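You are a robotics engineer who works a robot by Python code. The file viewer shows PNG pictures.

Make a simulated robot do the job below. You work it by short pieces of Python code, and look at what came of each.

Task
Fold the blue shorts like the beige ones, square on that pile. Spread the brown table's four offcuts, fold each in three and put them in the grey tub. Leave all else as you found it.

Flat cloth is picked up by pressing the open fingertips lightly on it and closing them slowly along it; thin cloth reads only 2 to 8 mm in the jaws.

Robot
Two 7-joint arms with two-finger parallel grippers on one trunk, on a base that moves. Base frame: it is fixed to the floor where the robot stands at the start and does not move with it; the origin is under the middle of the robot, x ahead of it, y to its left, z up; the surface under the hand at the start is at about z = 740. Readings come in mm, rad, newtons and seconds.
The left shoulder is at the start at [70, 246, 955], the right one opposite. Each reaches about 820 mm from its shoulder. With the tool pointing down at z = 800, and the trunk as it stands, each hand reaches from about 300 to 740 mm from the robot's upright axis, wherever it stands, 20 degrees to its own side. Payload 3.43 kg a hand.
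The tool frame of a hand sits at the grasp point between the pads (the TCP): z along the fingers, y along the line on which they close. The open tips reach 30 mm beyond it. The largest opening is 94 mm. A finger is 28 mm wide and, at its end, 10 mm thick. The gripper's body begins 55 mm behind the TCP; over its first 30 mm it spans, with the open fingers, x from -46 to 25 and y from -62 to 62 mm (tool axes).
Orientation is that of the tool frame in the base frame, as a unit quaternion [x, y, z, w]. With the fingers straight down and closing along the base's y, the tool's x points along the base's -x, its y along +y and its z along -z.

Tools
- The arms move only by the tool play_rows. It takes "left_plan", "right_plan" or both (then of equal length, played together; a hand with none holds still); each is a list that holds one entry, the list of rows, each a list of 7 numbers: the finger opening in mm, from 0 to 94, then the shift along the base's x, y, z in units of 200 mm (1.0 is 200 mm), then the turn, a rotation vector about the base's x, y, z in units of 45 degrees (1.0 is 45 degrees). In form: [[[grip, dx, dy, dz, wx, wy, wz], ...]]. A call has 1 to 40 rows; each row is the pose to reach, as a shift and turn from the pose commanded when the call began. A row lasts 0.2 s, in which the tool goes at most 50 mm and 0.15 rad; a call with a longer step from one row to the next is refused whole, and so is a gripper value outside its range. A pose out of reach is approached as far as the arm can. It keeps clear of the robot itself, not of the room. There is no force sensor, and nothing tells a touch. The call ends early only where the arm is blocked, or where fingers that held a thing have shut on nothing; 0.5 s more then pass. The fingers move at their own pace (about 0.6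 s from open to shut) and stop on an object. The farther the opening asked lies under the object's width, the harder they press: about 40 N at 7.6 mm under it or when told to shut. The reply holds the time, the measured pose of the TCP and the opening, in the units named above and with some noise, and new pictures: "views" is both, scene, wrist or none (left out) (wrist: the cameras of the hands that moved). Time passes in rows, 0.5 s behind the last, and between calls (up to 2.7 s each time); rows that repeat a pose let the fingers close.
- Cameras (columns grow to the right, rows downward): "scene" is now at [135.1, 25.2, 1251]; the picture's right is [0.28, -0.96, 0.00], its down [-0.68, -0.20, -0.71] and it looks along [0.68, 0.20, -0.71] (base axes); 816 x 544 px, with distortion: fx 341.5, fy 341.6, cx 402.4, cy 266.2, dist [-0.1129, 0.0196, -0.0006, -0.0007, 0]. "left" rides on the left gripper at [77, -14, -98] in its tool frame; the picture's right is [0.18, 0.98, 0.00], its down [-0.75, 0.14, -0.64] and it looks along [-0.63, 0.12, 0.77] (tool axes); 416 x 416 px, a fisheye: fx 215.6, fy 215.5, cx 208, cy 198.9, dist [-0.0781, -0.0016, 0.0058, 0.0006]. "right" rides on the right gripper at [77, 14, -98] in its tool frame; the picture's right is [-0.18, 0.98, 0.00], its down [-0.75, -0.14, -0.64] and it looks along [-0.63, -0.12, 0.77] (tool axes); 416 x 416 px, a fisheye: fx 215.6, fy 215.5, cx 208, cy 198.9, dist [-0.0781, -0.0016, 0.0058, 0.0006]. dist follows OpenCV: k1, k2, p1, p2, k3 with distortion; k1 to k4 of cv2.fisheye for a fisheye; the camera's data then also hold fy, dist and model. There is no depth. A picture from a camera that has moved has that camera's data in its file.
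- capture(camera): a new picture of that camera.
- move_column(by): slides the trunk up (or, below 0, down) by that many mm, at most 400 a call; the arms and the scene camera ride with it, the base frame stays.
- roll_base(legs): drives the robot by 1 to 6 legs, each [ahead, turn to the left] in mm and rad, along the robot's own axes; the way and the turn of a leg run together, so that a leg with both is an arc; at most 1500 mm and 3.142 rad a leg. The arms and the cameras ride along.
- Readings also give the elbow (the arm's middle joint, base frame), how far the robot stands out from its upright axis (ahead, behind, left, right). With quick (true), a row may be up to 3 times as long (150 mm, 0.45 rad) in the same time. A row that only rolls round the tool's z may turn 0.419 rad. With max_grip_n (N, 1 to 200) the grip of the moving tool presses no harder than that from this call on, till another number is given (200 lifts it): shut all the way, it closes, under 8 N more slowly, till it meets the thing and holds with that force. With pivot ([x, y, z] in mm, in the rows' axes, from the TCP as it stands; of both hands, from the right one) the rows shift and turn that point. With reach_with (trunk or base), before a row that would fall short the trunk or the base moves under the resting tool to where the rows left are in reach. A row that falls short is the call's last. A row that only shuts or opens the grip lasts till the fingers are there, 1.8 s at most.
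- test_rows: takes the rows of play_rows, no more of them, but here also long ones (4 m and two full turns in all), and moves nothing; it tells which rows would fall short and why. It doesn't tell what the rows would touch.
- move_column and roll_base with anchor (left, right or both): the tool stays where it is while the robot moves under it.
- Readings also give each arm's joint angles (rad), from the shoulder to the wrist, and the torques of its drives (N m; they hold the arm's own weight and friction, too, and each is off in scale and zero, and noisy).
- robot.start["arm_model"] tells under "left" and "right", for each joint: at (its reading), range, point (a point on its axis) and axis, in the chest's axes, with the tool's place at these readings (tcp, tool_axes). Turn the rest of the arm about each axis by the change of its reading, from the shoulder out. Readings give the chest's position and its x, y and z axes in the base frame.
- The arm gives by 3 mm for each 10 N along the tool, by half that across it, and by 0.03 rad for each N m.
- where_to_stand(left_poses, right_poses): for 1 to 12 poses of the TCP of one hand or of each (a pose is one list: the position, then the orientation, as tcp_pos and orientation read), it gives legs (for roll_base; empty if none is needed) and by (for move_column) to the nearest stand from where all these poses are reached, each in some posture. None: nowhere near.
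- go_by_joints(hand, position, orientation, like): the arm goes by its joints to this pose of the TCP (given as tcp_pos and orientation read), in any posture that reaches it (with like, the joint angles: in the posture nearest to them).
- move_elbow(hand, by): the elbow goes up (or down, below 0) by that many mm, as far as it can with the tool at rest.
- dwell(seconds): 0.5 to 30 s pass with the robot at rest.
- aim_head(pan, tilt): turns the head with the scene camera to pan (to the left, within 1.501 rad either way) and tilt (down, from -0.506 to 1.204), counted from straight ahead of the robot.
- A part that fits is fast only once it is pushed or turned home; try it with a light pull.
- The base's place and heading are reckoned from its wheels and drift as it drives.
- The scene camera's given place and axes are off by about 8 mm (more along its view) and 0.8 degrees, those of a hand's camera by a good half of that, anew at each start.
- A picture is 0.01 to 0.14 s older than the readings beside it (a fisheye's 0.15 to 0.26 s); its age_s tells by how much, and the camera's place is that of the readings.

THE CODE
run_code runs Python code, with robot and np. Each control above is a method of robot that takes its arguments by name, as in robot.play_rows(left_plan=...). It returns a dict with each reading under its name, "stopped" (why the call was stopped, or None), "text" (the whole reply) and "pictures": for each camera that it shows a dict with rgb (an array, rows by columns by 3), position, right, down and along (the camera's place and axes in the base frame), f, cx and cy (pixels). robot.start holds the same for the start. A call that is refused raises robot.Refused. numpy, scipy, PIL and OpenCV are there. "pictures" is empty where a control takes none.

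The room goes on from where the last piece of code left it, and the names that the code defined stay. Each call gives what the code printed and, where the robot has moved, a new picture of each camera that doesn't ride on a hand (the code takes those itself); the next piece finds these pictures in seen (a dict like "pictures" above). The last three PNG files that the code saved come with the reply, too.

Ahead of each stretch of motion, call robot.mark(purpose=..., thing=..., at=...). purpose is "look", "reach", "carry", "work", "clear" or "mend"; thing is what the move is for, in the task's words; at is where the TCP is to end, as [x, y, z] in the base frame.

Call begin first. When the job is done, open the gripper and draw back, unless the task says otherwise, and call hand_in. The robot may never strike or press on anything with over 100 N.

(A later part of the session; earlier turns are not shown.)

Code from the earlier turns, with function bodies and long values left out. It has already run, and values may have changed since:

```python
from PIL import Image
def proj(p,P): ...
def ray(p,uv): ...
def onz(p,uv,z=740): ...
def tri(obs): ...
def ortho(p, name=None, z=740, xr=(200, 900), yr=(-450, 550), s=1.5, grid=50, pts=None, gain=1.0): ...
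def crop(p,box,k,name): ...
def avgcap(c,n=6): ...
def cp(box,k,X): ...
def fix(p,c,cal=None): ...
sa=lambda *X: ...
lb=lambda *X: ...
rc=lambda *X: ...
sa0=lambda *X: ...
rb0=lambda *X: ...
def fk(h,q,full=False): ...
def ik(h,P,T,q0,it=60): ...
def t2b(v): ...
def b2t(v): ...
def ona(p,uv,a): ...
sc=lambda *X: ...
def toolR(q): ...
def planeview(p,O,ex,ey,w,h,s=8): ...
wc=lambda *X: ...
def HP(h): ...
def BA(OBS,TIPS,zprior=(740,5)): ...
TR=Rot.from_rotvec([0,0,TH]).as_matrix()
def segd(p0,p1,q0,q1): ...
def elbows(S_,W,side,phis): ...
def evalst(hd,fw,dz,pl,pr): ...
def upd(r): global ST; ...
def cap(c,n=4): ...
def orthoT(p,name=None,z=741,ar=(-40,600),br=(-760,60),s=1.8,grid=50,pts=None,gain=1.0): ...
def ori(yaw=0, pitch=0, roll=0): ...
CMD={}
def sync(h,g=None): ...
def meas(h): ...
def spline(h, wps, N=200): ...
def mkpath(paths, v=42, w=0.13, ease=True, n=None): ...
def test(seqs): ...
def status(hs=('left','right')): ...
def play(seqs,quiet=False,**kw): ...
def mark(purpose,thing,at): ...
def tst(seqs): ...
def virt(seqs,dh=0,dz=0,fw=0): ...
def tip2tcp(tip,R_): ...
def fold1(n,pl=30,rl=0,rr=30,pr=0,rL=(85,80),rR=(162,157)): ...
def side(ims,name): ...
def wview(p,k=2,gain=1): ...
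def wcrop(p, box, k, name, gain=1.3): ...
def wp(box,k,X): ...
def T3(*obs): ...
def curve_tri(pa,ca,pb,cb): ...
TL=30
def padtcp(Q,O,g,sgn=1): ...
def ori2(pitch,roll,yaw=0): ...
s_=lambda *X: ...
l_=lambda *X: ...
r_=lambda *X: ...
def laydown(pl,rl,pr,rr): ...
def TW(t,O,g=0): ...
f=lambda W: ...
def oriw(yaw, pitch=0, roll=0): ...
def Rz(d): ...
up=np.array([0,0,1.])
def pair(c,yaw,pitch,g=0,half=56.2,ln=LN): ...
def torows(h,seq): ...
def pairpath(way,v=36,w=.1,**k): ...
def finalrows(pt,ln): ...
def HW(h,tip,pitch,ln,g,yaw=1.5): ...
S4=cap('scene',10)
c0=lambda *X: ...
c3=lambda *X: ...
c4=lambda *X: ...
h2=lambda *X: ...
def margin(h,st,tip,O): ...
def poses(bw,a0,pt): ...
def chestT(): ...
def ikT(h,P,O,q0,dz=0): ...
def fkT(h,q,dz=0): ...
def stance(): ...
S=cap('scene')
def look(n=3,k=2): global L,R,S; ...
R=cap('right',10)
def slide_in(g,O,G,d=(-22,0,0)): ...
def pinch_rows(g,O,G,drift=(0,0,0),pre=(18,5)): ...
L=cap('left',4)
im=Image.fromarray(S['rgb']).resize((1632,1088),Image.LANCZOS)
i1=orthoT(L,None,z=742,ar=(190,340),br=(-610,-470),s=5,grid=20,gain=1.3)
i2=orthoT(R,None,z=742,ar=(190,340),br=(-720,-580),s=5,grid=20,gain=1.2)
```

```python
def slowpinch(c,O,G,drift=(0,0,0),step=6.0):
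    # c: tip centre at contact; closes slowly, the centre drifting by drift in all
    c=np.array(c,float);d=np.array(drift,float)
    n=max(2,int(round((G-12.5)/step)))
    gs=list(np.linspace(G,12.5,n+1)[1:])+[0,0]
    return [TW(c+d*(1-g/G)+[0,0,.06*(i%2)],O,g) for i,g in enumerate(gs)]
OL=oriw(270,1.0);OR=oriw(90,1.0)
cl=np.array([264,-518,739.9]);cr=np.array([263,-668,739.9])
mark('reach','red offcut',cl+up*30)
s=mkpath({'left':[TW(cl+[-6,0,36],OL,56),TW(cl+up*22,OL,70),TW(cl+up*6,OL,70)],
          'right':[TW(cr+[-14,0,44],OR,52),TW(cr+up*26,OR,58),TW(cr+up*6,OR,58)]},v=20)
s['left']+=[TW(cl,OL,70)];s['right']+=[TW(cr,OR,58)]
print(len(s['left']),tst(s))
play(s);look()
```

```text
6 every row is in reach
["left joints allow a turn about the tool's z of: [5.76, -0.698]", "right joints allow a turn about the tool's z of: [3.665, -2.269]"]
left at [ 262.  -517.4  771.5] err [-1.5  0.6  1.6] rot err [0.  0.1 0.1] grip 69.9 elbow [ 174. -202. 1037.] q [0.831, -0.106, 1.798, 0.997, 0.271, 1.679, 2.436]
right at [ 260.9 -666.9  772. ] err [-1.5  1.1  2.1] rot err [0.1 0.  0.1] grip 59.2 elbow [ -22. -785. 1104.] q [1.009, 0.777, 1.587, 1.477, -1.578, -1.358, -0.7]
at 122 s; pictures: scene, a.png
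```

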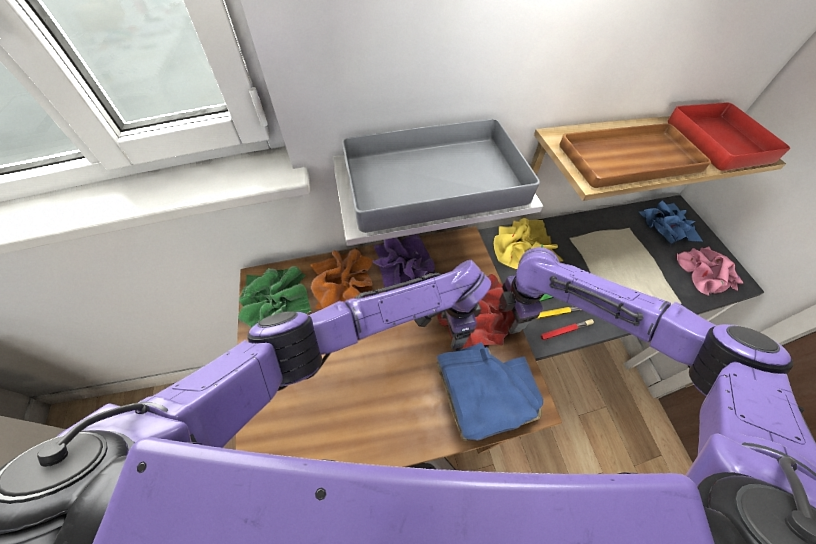

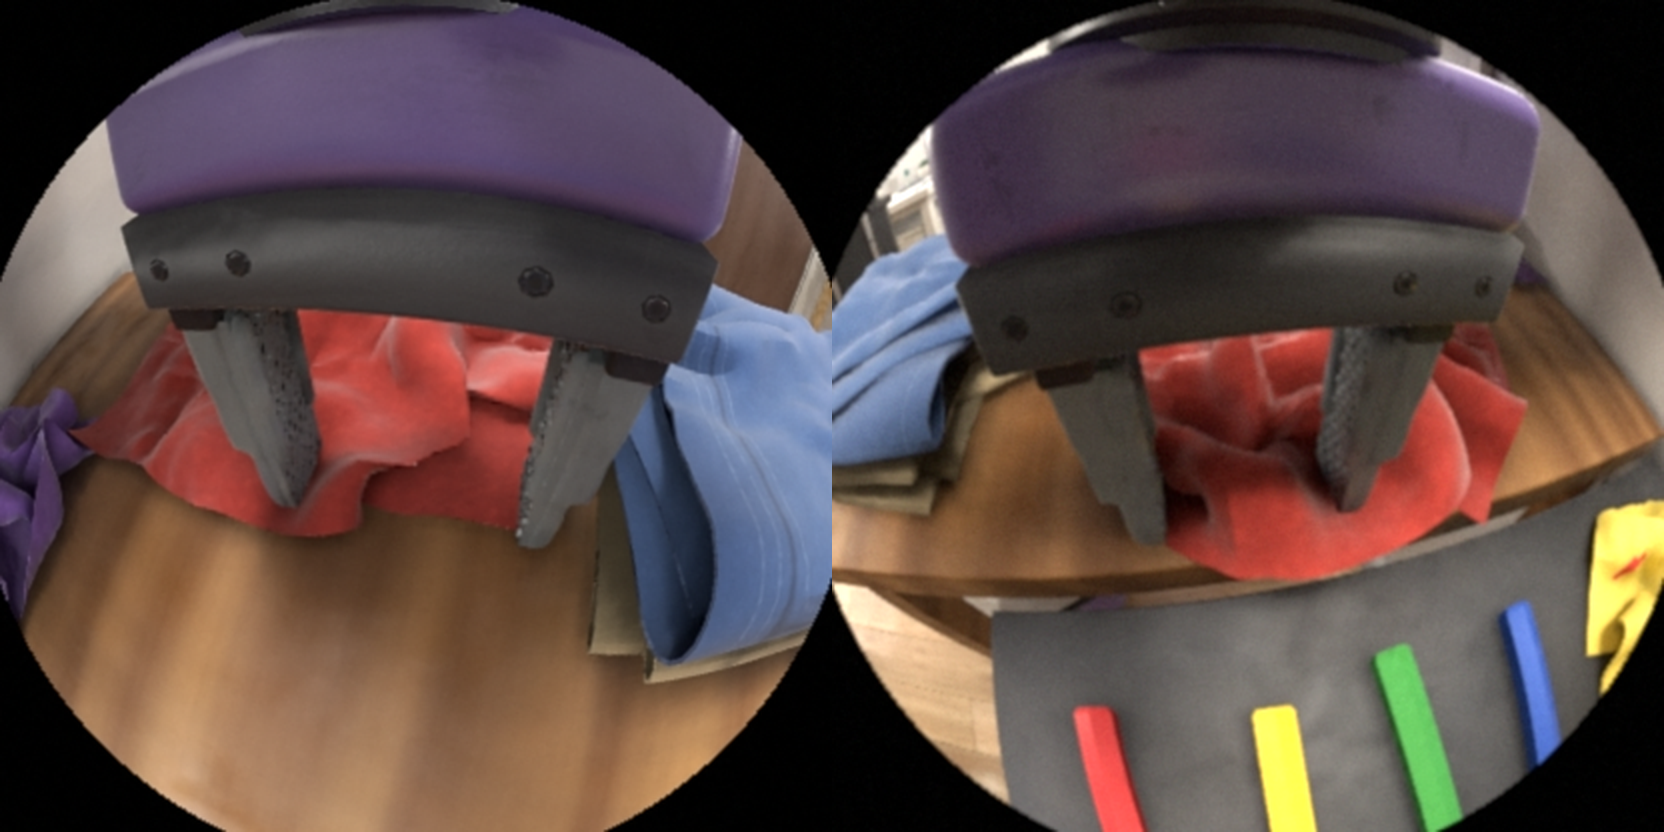

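```python
mark('reach','red offcut',cl+[-24,0,30])
a=slowpinch(cl-up*.5,OL,70,(-24,0,0),5.8);b=slowpinch(cr-up*.3,OR,58,(-16,0,0),4.6)
print(len(a),len(b))
play({'left':a[:6],'right':b[:6]});look();Image.open('a.png').save('b.png')
rest={'left':a[6:],'right':b[6:]}
```

```text
12 12
["left joints allow a turn about the tool's z of: [5.76, -0.698]", "right joints allow a turn about the tool's z of: [3.665, -2.269]"]
left at [ 251.1 -516.4  771.2] err [-0.5  1.6  1.7] rot err [-0.2  0.   0.1] grip 34.8 elbow [ 173. -197. 1034.] q [0.817, -0.089, 1.785, 1.045, 0.258, 1.689, 2.464]
right at [ 253.9 -666.7  771.7] err [-1.   1.3  2. ] rot err [ 0.1  0.2 -0.1] grip 30.0 elbow [ -27. -788. 1106.] q [1.009, 0.796, 1.578, 1.504, -1.583, -1.353, -0.686]
at 124 s; pictures: scene, a.png, b.png
```

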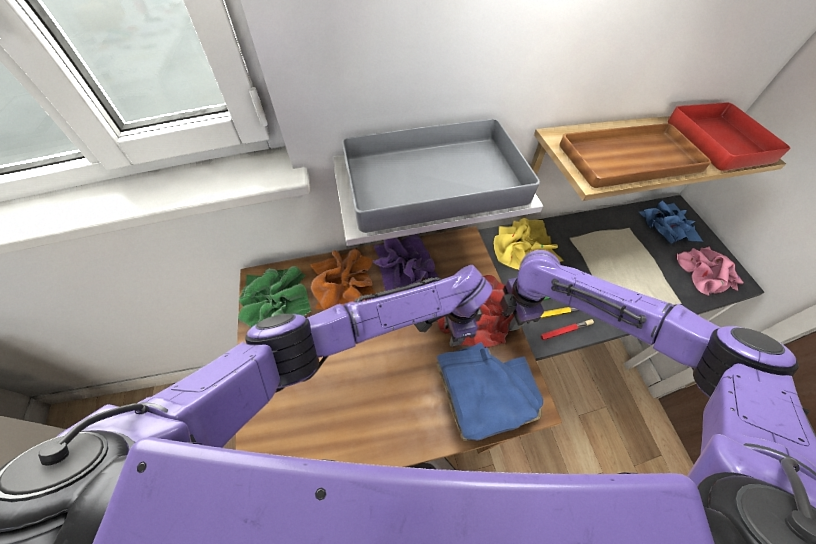

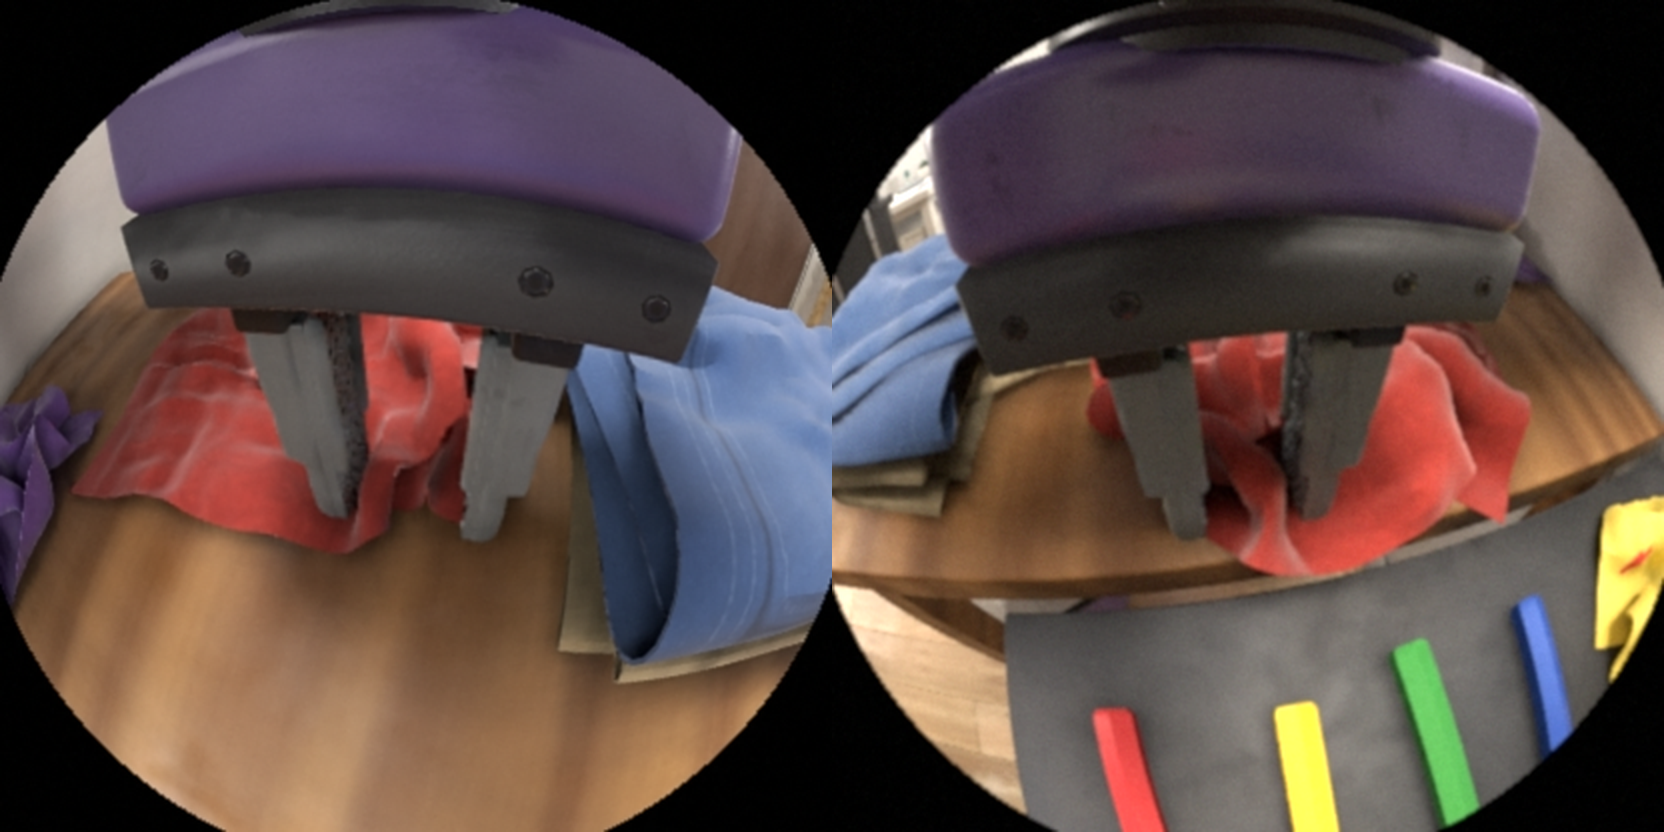

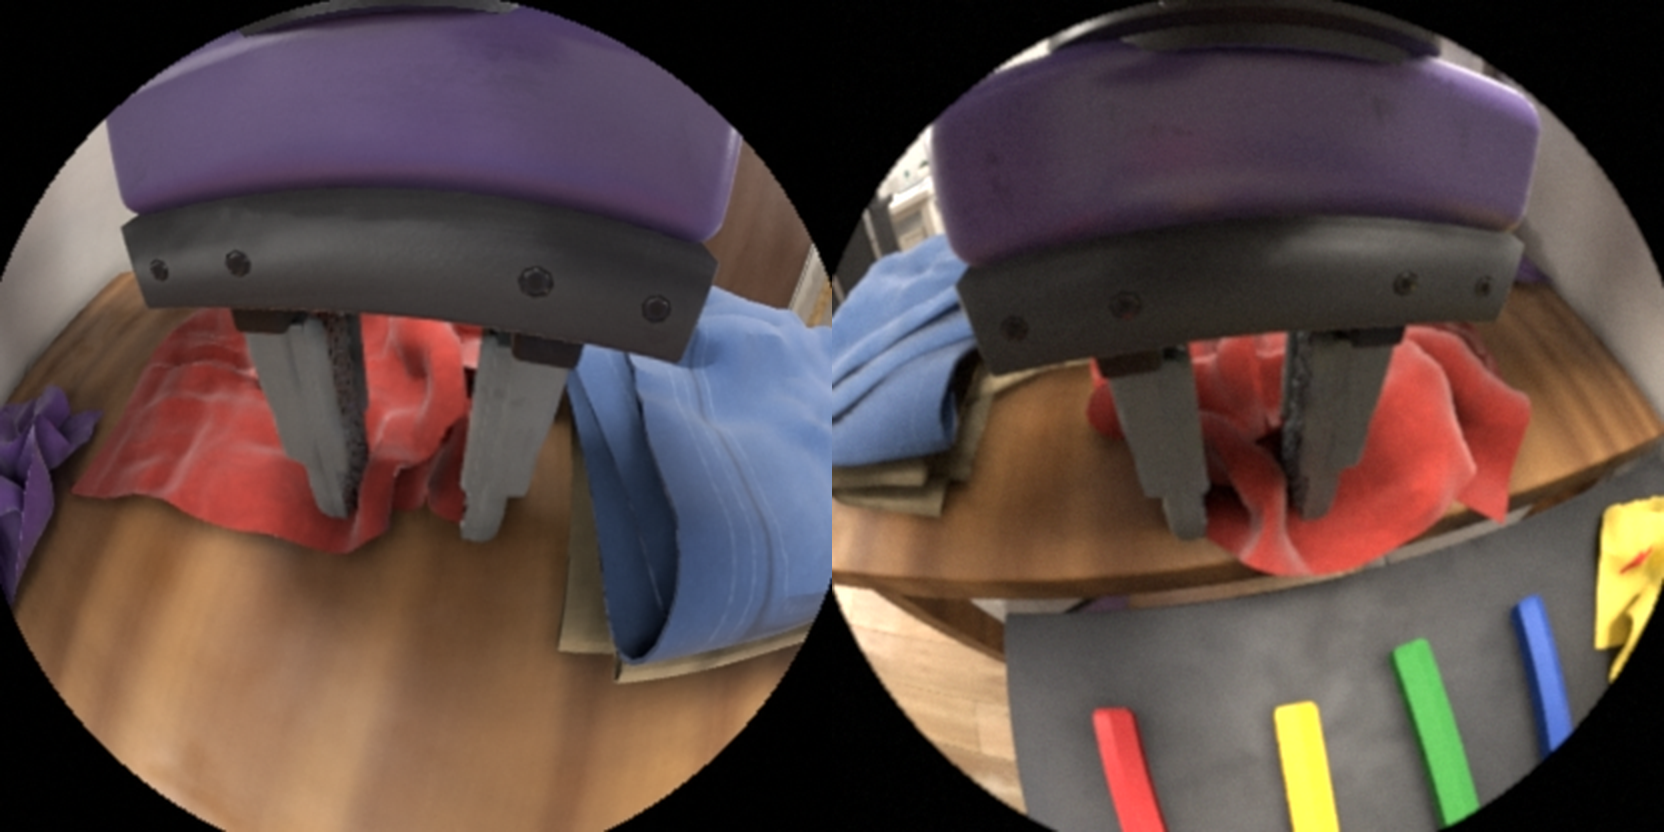

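```python
play(rest)
pl=CMD['left'][0].copy();pr=CMD['right'][0].copy()
mark('carry','red offcut',pl+[12,24,80])
s=mkpath({'left':[(pl+[4,4,30],OL,0),(pl+[12,24,80],OL,0)],'right':[(pr+[4,4,30],OR,0),(pr+[8,14,80],OR,0)]},v=30)
play(s);look()
```

```text
["left joints allow a turn about the tool's z of: [5.76, -0.698]", "right joints allow a turn about the tool's z of: [3.665, -2.269]"]
left at [ 238.4 -517.3  771.1] err [-1.1  0.7  1.6] rot err [ 0.  -0.1  0.1] grip 3.0 elbow [ 172. -195. 1031.] q [0.806, -0.086, 1.768, 1.082, 0.243, 1.705, 2.494]
right at [ 245.6 -667.1  771.7] err [-0.9  0.9  2. ] rot err [ 0.3  0.  -0.1] grip 8.5 elbow [ -33. -793. 1108.] q [1.005, 0.822, 1.567, 1.541, -1.593, -1.342, -0.674]
["left joints allow a turn about the tool's z of: [5.934, -1.047]", "right joints allow a turn about the tool's z of: [3.491, -2.443]"]
left at [ 250.  -492.8  850.2] err [-1.5  1.2  0.7] rot err [ 0.  -0.1  0.1] grip 3.0 elbow [ 210. -159. 1056.] q [0.934, 0.072, 1.772, 1.382, 0.283, 1.918, 2.484]
right at [ 252.9 -653.3  850.8] err [-1.5  0.7  1.1] rot err [ 0.2  0.1 -0.1] grip 8.1 elbow [ -33. -806. 1139.] q [1.141, 0.881, 1.588, 1.709, -1.45, -1.531, -0.539]
at 127 s; pictures: scene, a.png
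```

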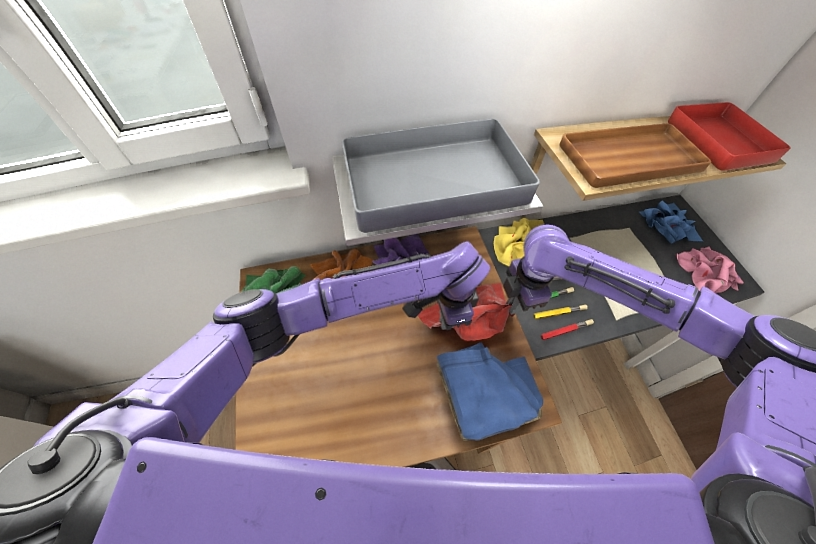

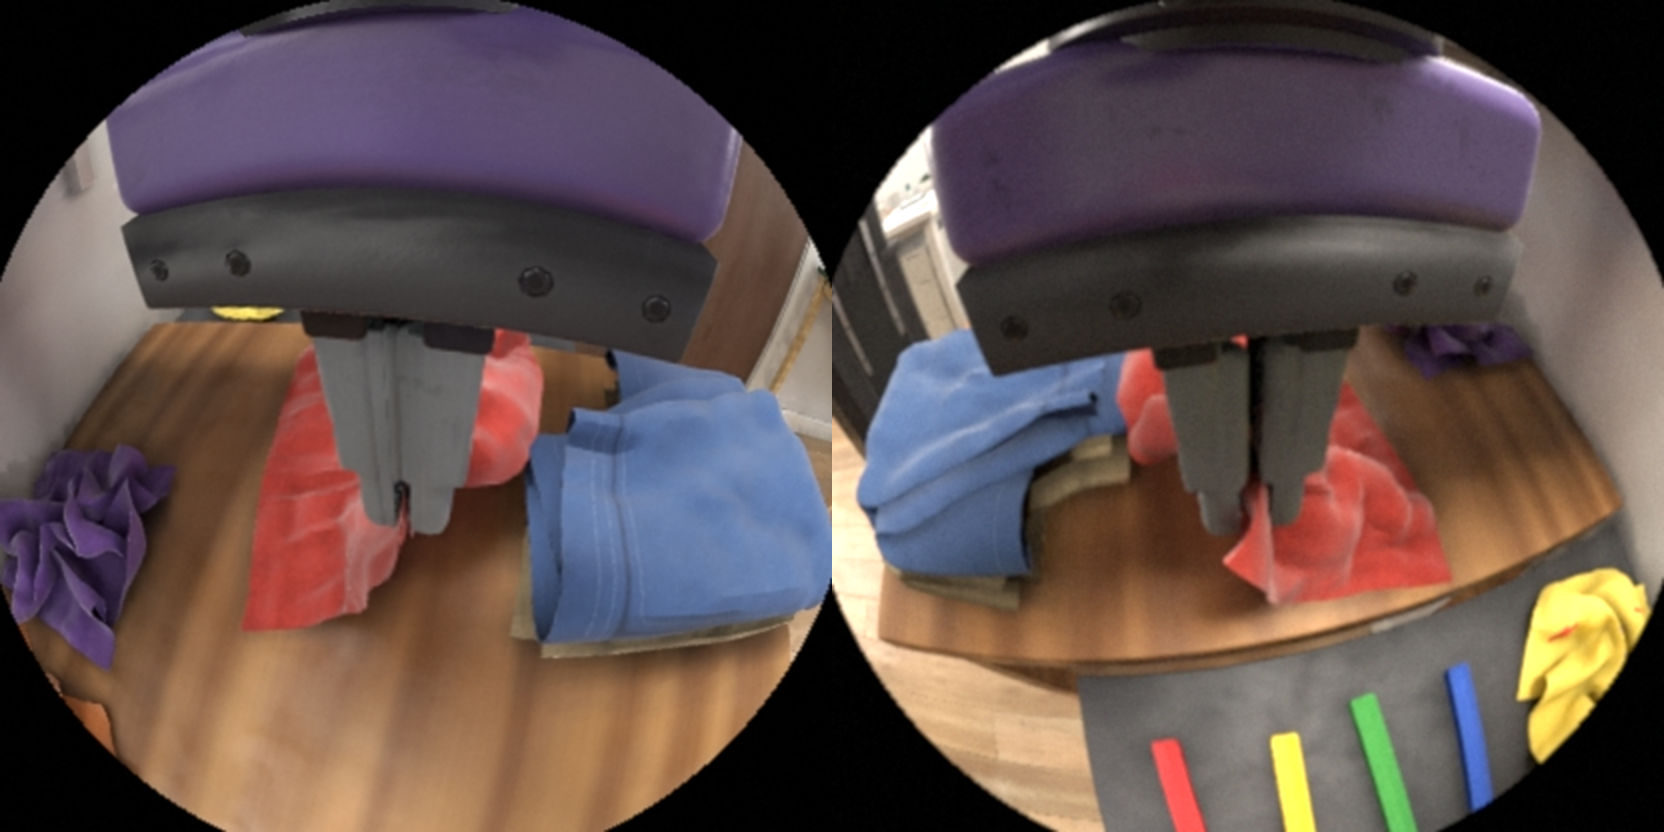

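```python
B0=(0,0,416,416)
def onT(p,uv,z=742): return b2t(onz(p,uv,z)[0]).round(1)
fl=onT(L,wp(B0,2,(245,630)));fr=onT(R,wp(B0,2,(1450-832,580)))
print(fl,fr,np.linalg.norm(fl-fr))
side([wcrop(L,(110,150,290,330),5,None),wcrop(R,(130,150,320,330),5,None,1.2)],'a.png')
crop(S,(400,255,560,370),8,'b.png')
```

```text
[ 327.2 -444.8  742. ] [ 363.5 -680.7  742. ] 238.67655938529032
at 127 s; pictures: a.png, b.png
```

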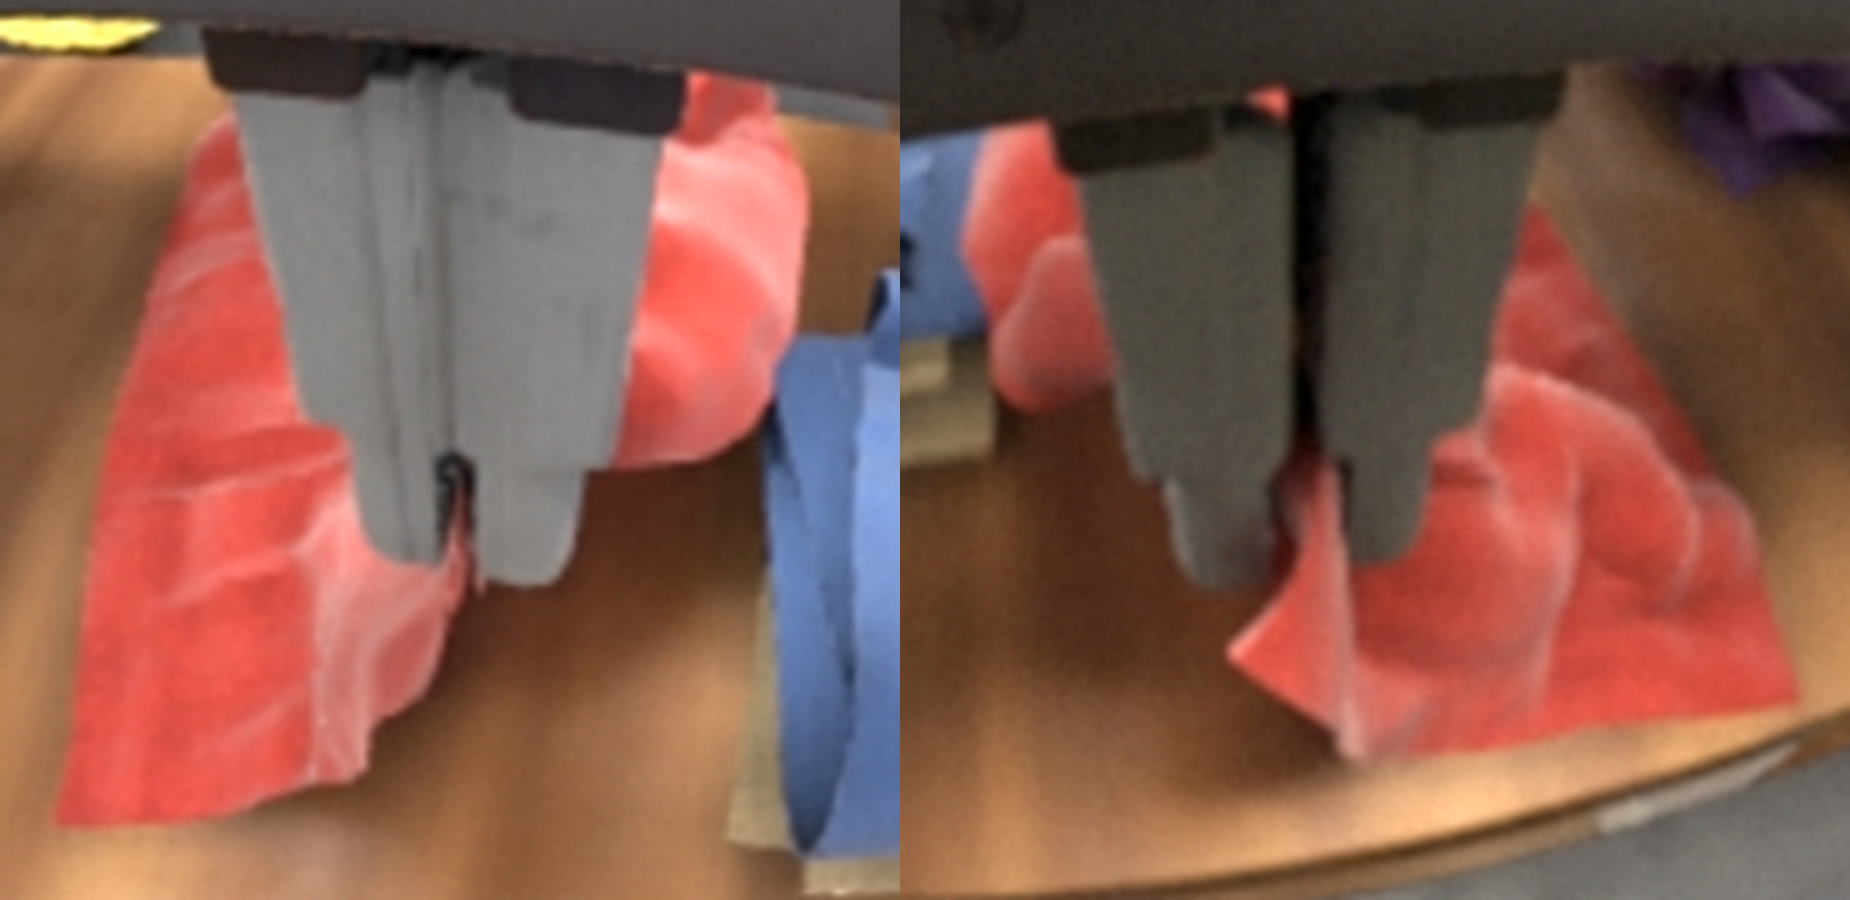

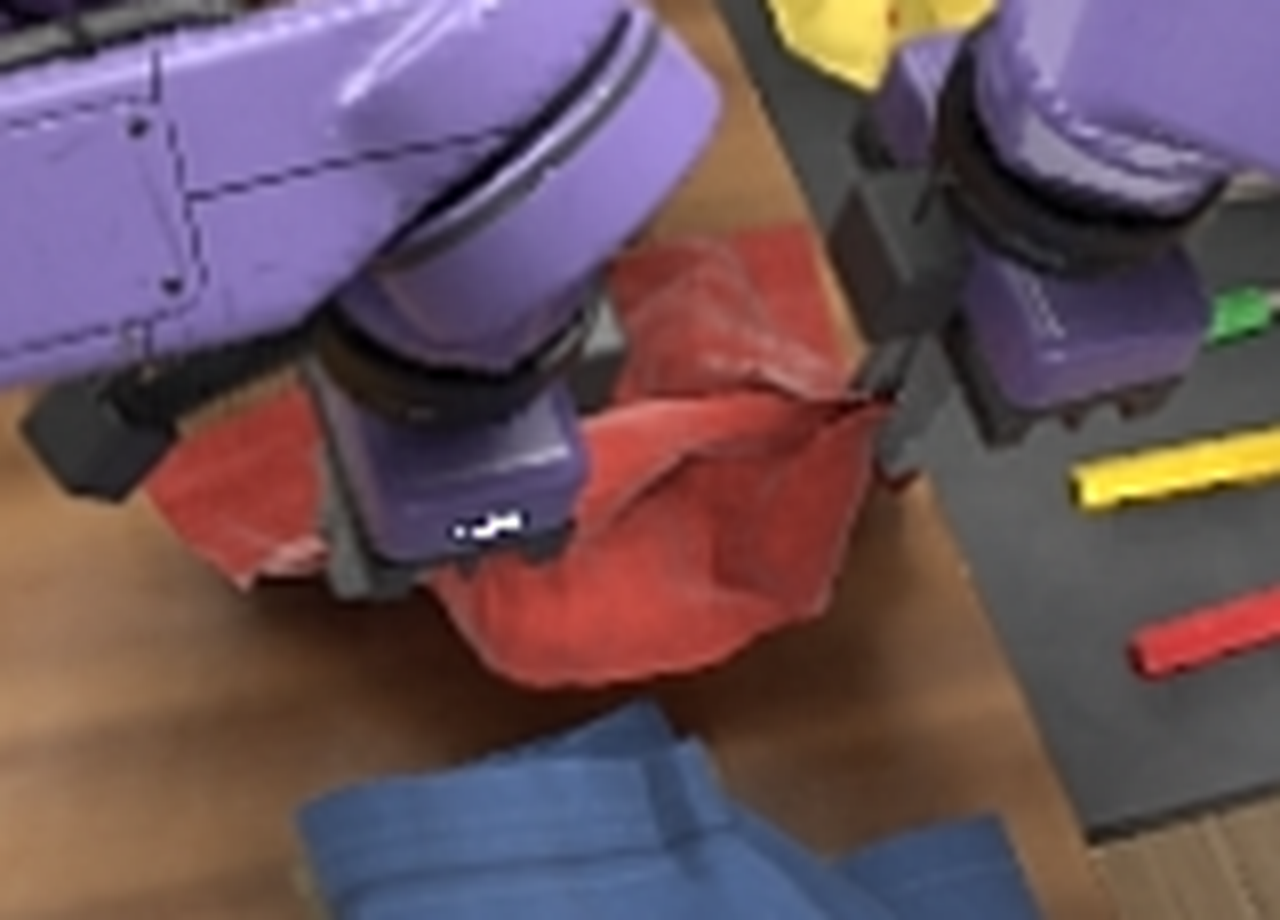

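```python
def two(c,w,pitch=0,g=0,yaw=0,ln=0):
    return pair(c,yaw,pitch,g,half=w/2,ln=ln)
def twopath(way,v=36,w=.1):
    P=[two(*x) for x in way]
    return mkpath({'left':[p[0] for p in P],'right':[p[1] for p in P]},v=v,w=w)
s=twopath([([255,-535,895],195,0),([268,-430,955],212,0),([290,-295,965],214,0)],v=40)
print(len(s['left']),tst(s))
mark('carry','red offcut',[290,-188,995])
play(s);look()
crop(S,(200,170,520,420),4,'b.png')
```

```text
11 every row is in reach
["left joints allow a turn about the tool's z of: [5.411, -1.047]", "right joints allow a turn about the tool's z of: [3.665, -3.491]"]
left at [ 287.8 -188.   996.4] err [-2.2  0.   1.4] rot err [-0.2  0.  -0.1] grip 2.6 elbow [ 174.  128. 1159.] q [0.967, 1.169, 2.082, 2.26, 0.674, 2.053, 2.19]
right at [ 288.  -399.8  997.2] err [-2.   2.2  2.2] rot err [0.1 0.2 0.1] grip 7.4 elbow [ 105. -682. 1196.] q [1.471, 0.262, 1.573, 1.632, -1.061, -1.883, 0.113]
at 130 s; pictures: scene, a.png, b.png
```

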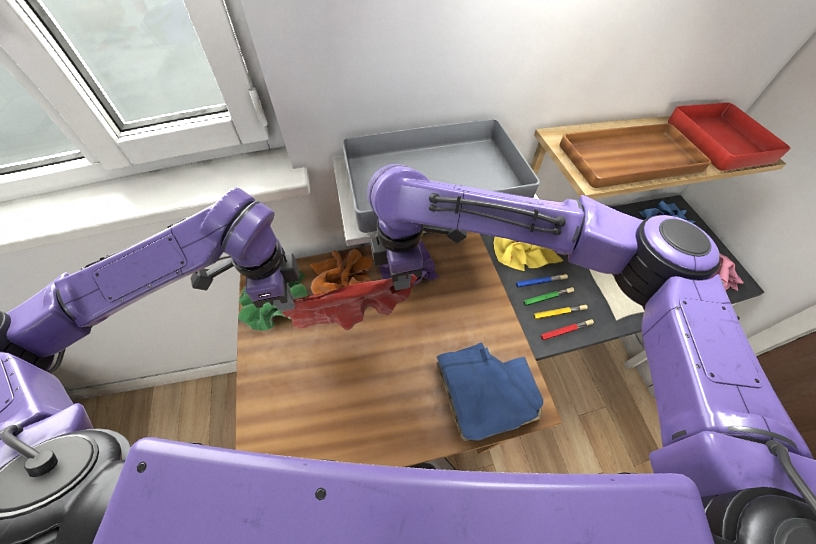

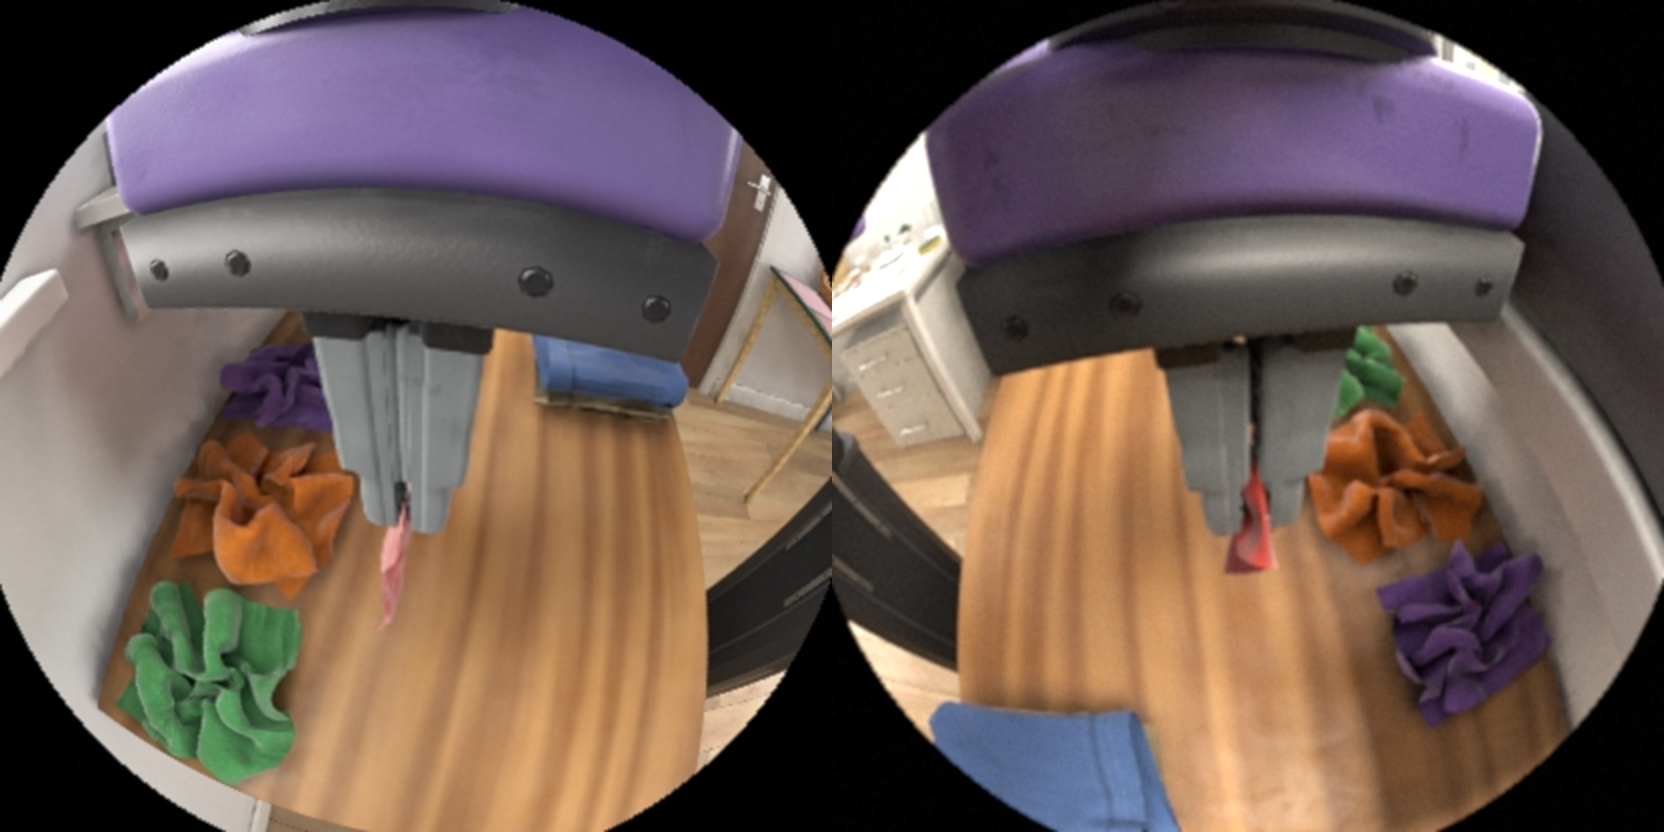

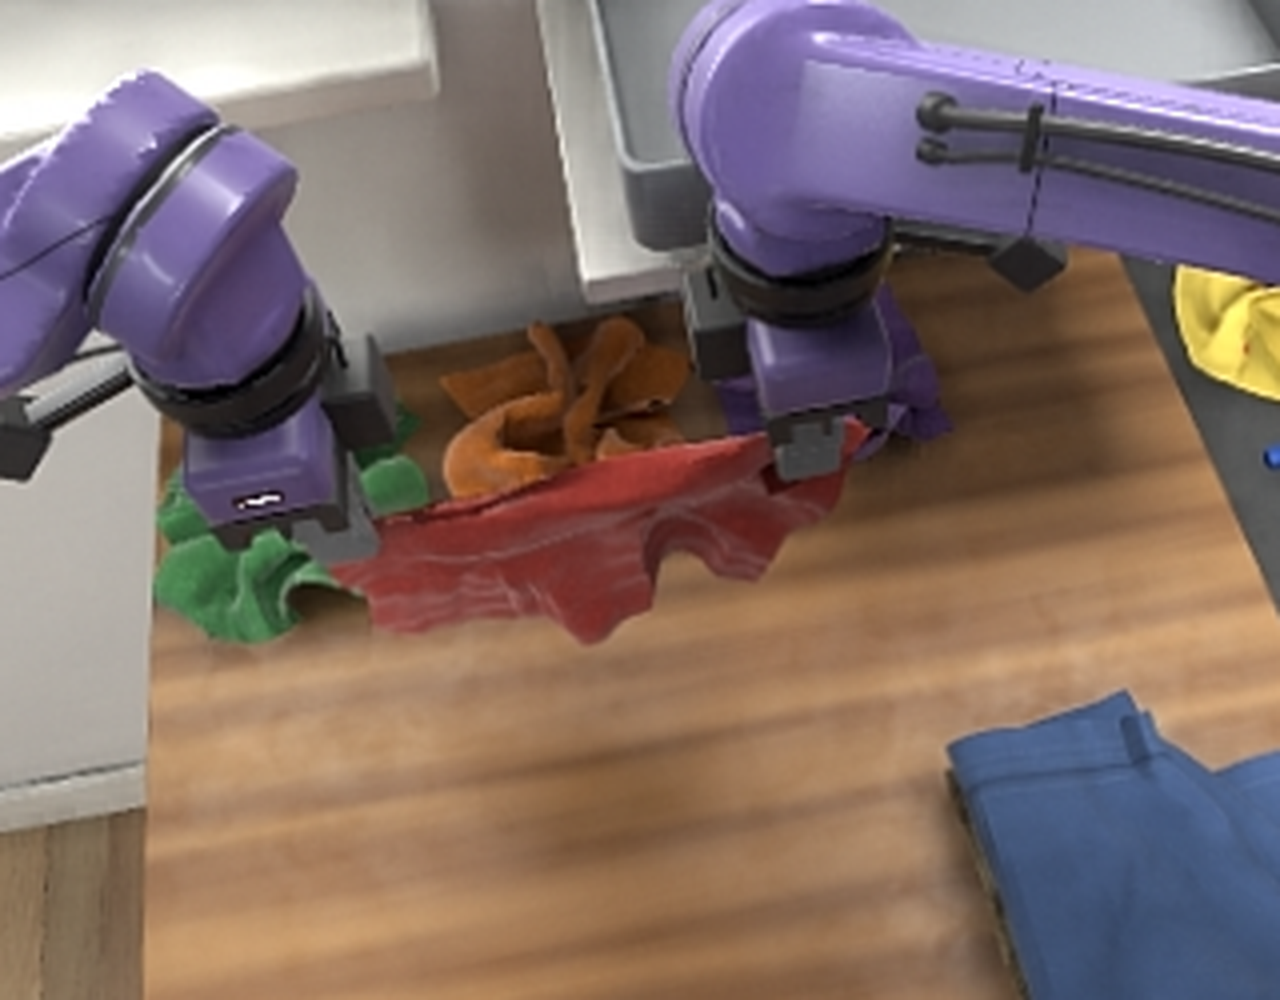

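```python
def ona(p,uv,a):
    d=TR.T@ray(p,uv)[0];c=b2t(p['position']);return (c+d*(a-c[0])/d[0]).round(1)
box=(200,170,520,420)
for X in [(335,572),(375,628),(450,625),(530,620),(590,640),(650,600),(680,555),(755,578),(790,530),(835,520),(868,430),(770,485),(380,520),(600,465),(780,435)]:
    print(X,ona(S,cp(box,4,X),288))
S5,L5,R5=S,L,R
side([orthoT(L,None,z=748,ar=(330,590),br=(-400,30),s=3.4,grid=50,gain=1.5)],'a.png')
side([orthoT(R,None,z=748,ar=(330,590),br=(-580,-150),s=3.4,grid=50,gain=1.6)],'b.png')
print(ona(L,wp(B0,2,(382,628)),288))
d=np.abs(S['rgb'].astype(int)-S4['rgb'].astype(int)).sum(2) if 'S4' in globals() else None
crop(S,(330,100,560,260),6,'c.png')
```

```text
(335, 572) [ 288.  -172.9  941.8]
(375, 628) [ 288.  -174.1  877.5]
(450, 625) [ 288.  -209.7  864.4]
(530, 620) [ 288.  -249.4  851.9]
(590, 640) [ 288.  -275.8  812.7]
(650, 600) [ 288.  -313.2  847. ]
(680, 555) [ 288.  -333.4  891. ]
(755, 578) [ 288.  -370.5  847.7]
(790, 530) [ 288.  -390.7  894.1]
(835, 520) [ 288.  -414.4  895. ]
(868, 430) [ 288.  -429.4  976.1]
(770, 485) [ 288.  -381.9  943.5]
(380, 520) [ 288.  -204.8  980.2]
(600, 465) [ 288.  -306.1  990.7]
(780, 435) [ 288.  -388.   986.6]
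[ 288.  -143.9  957.5]
at 130 s; pictures: a.png, b.png, c.png
```

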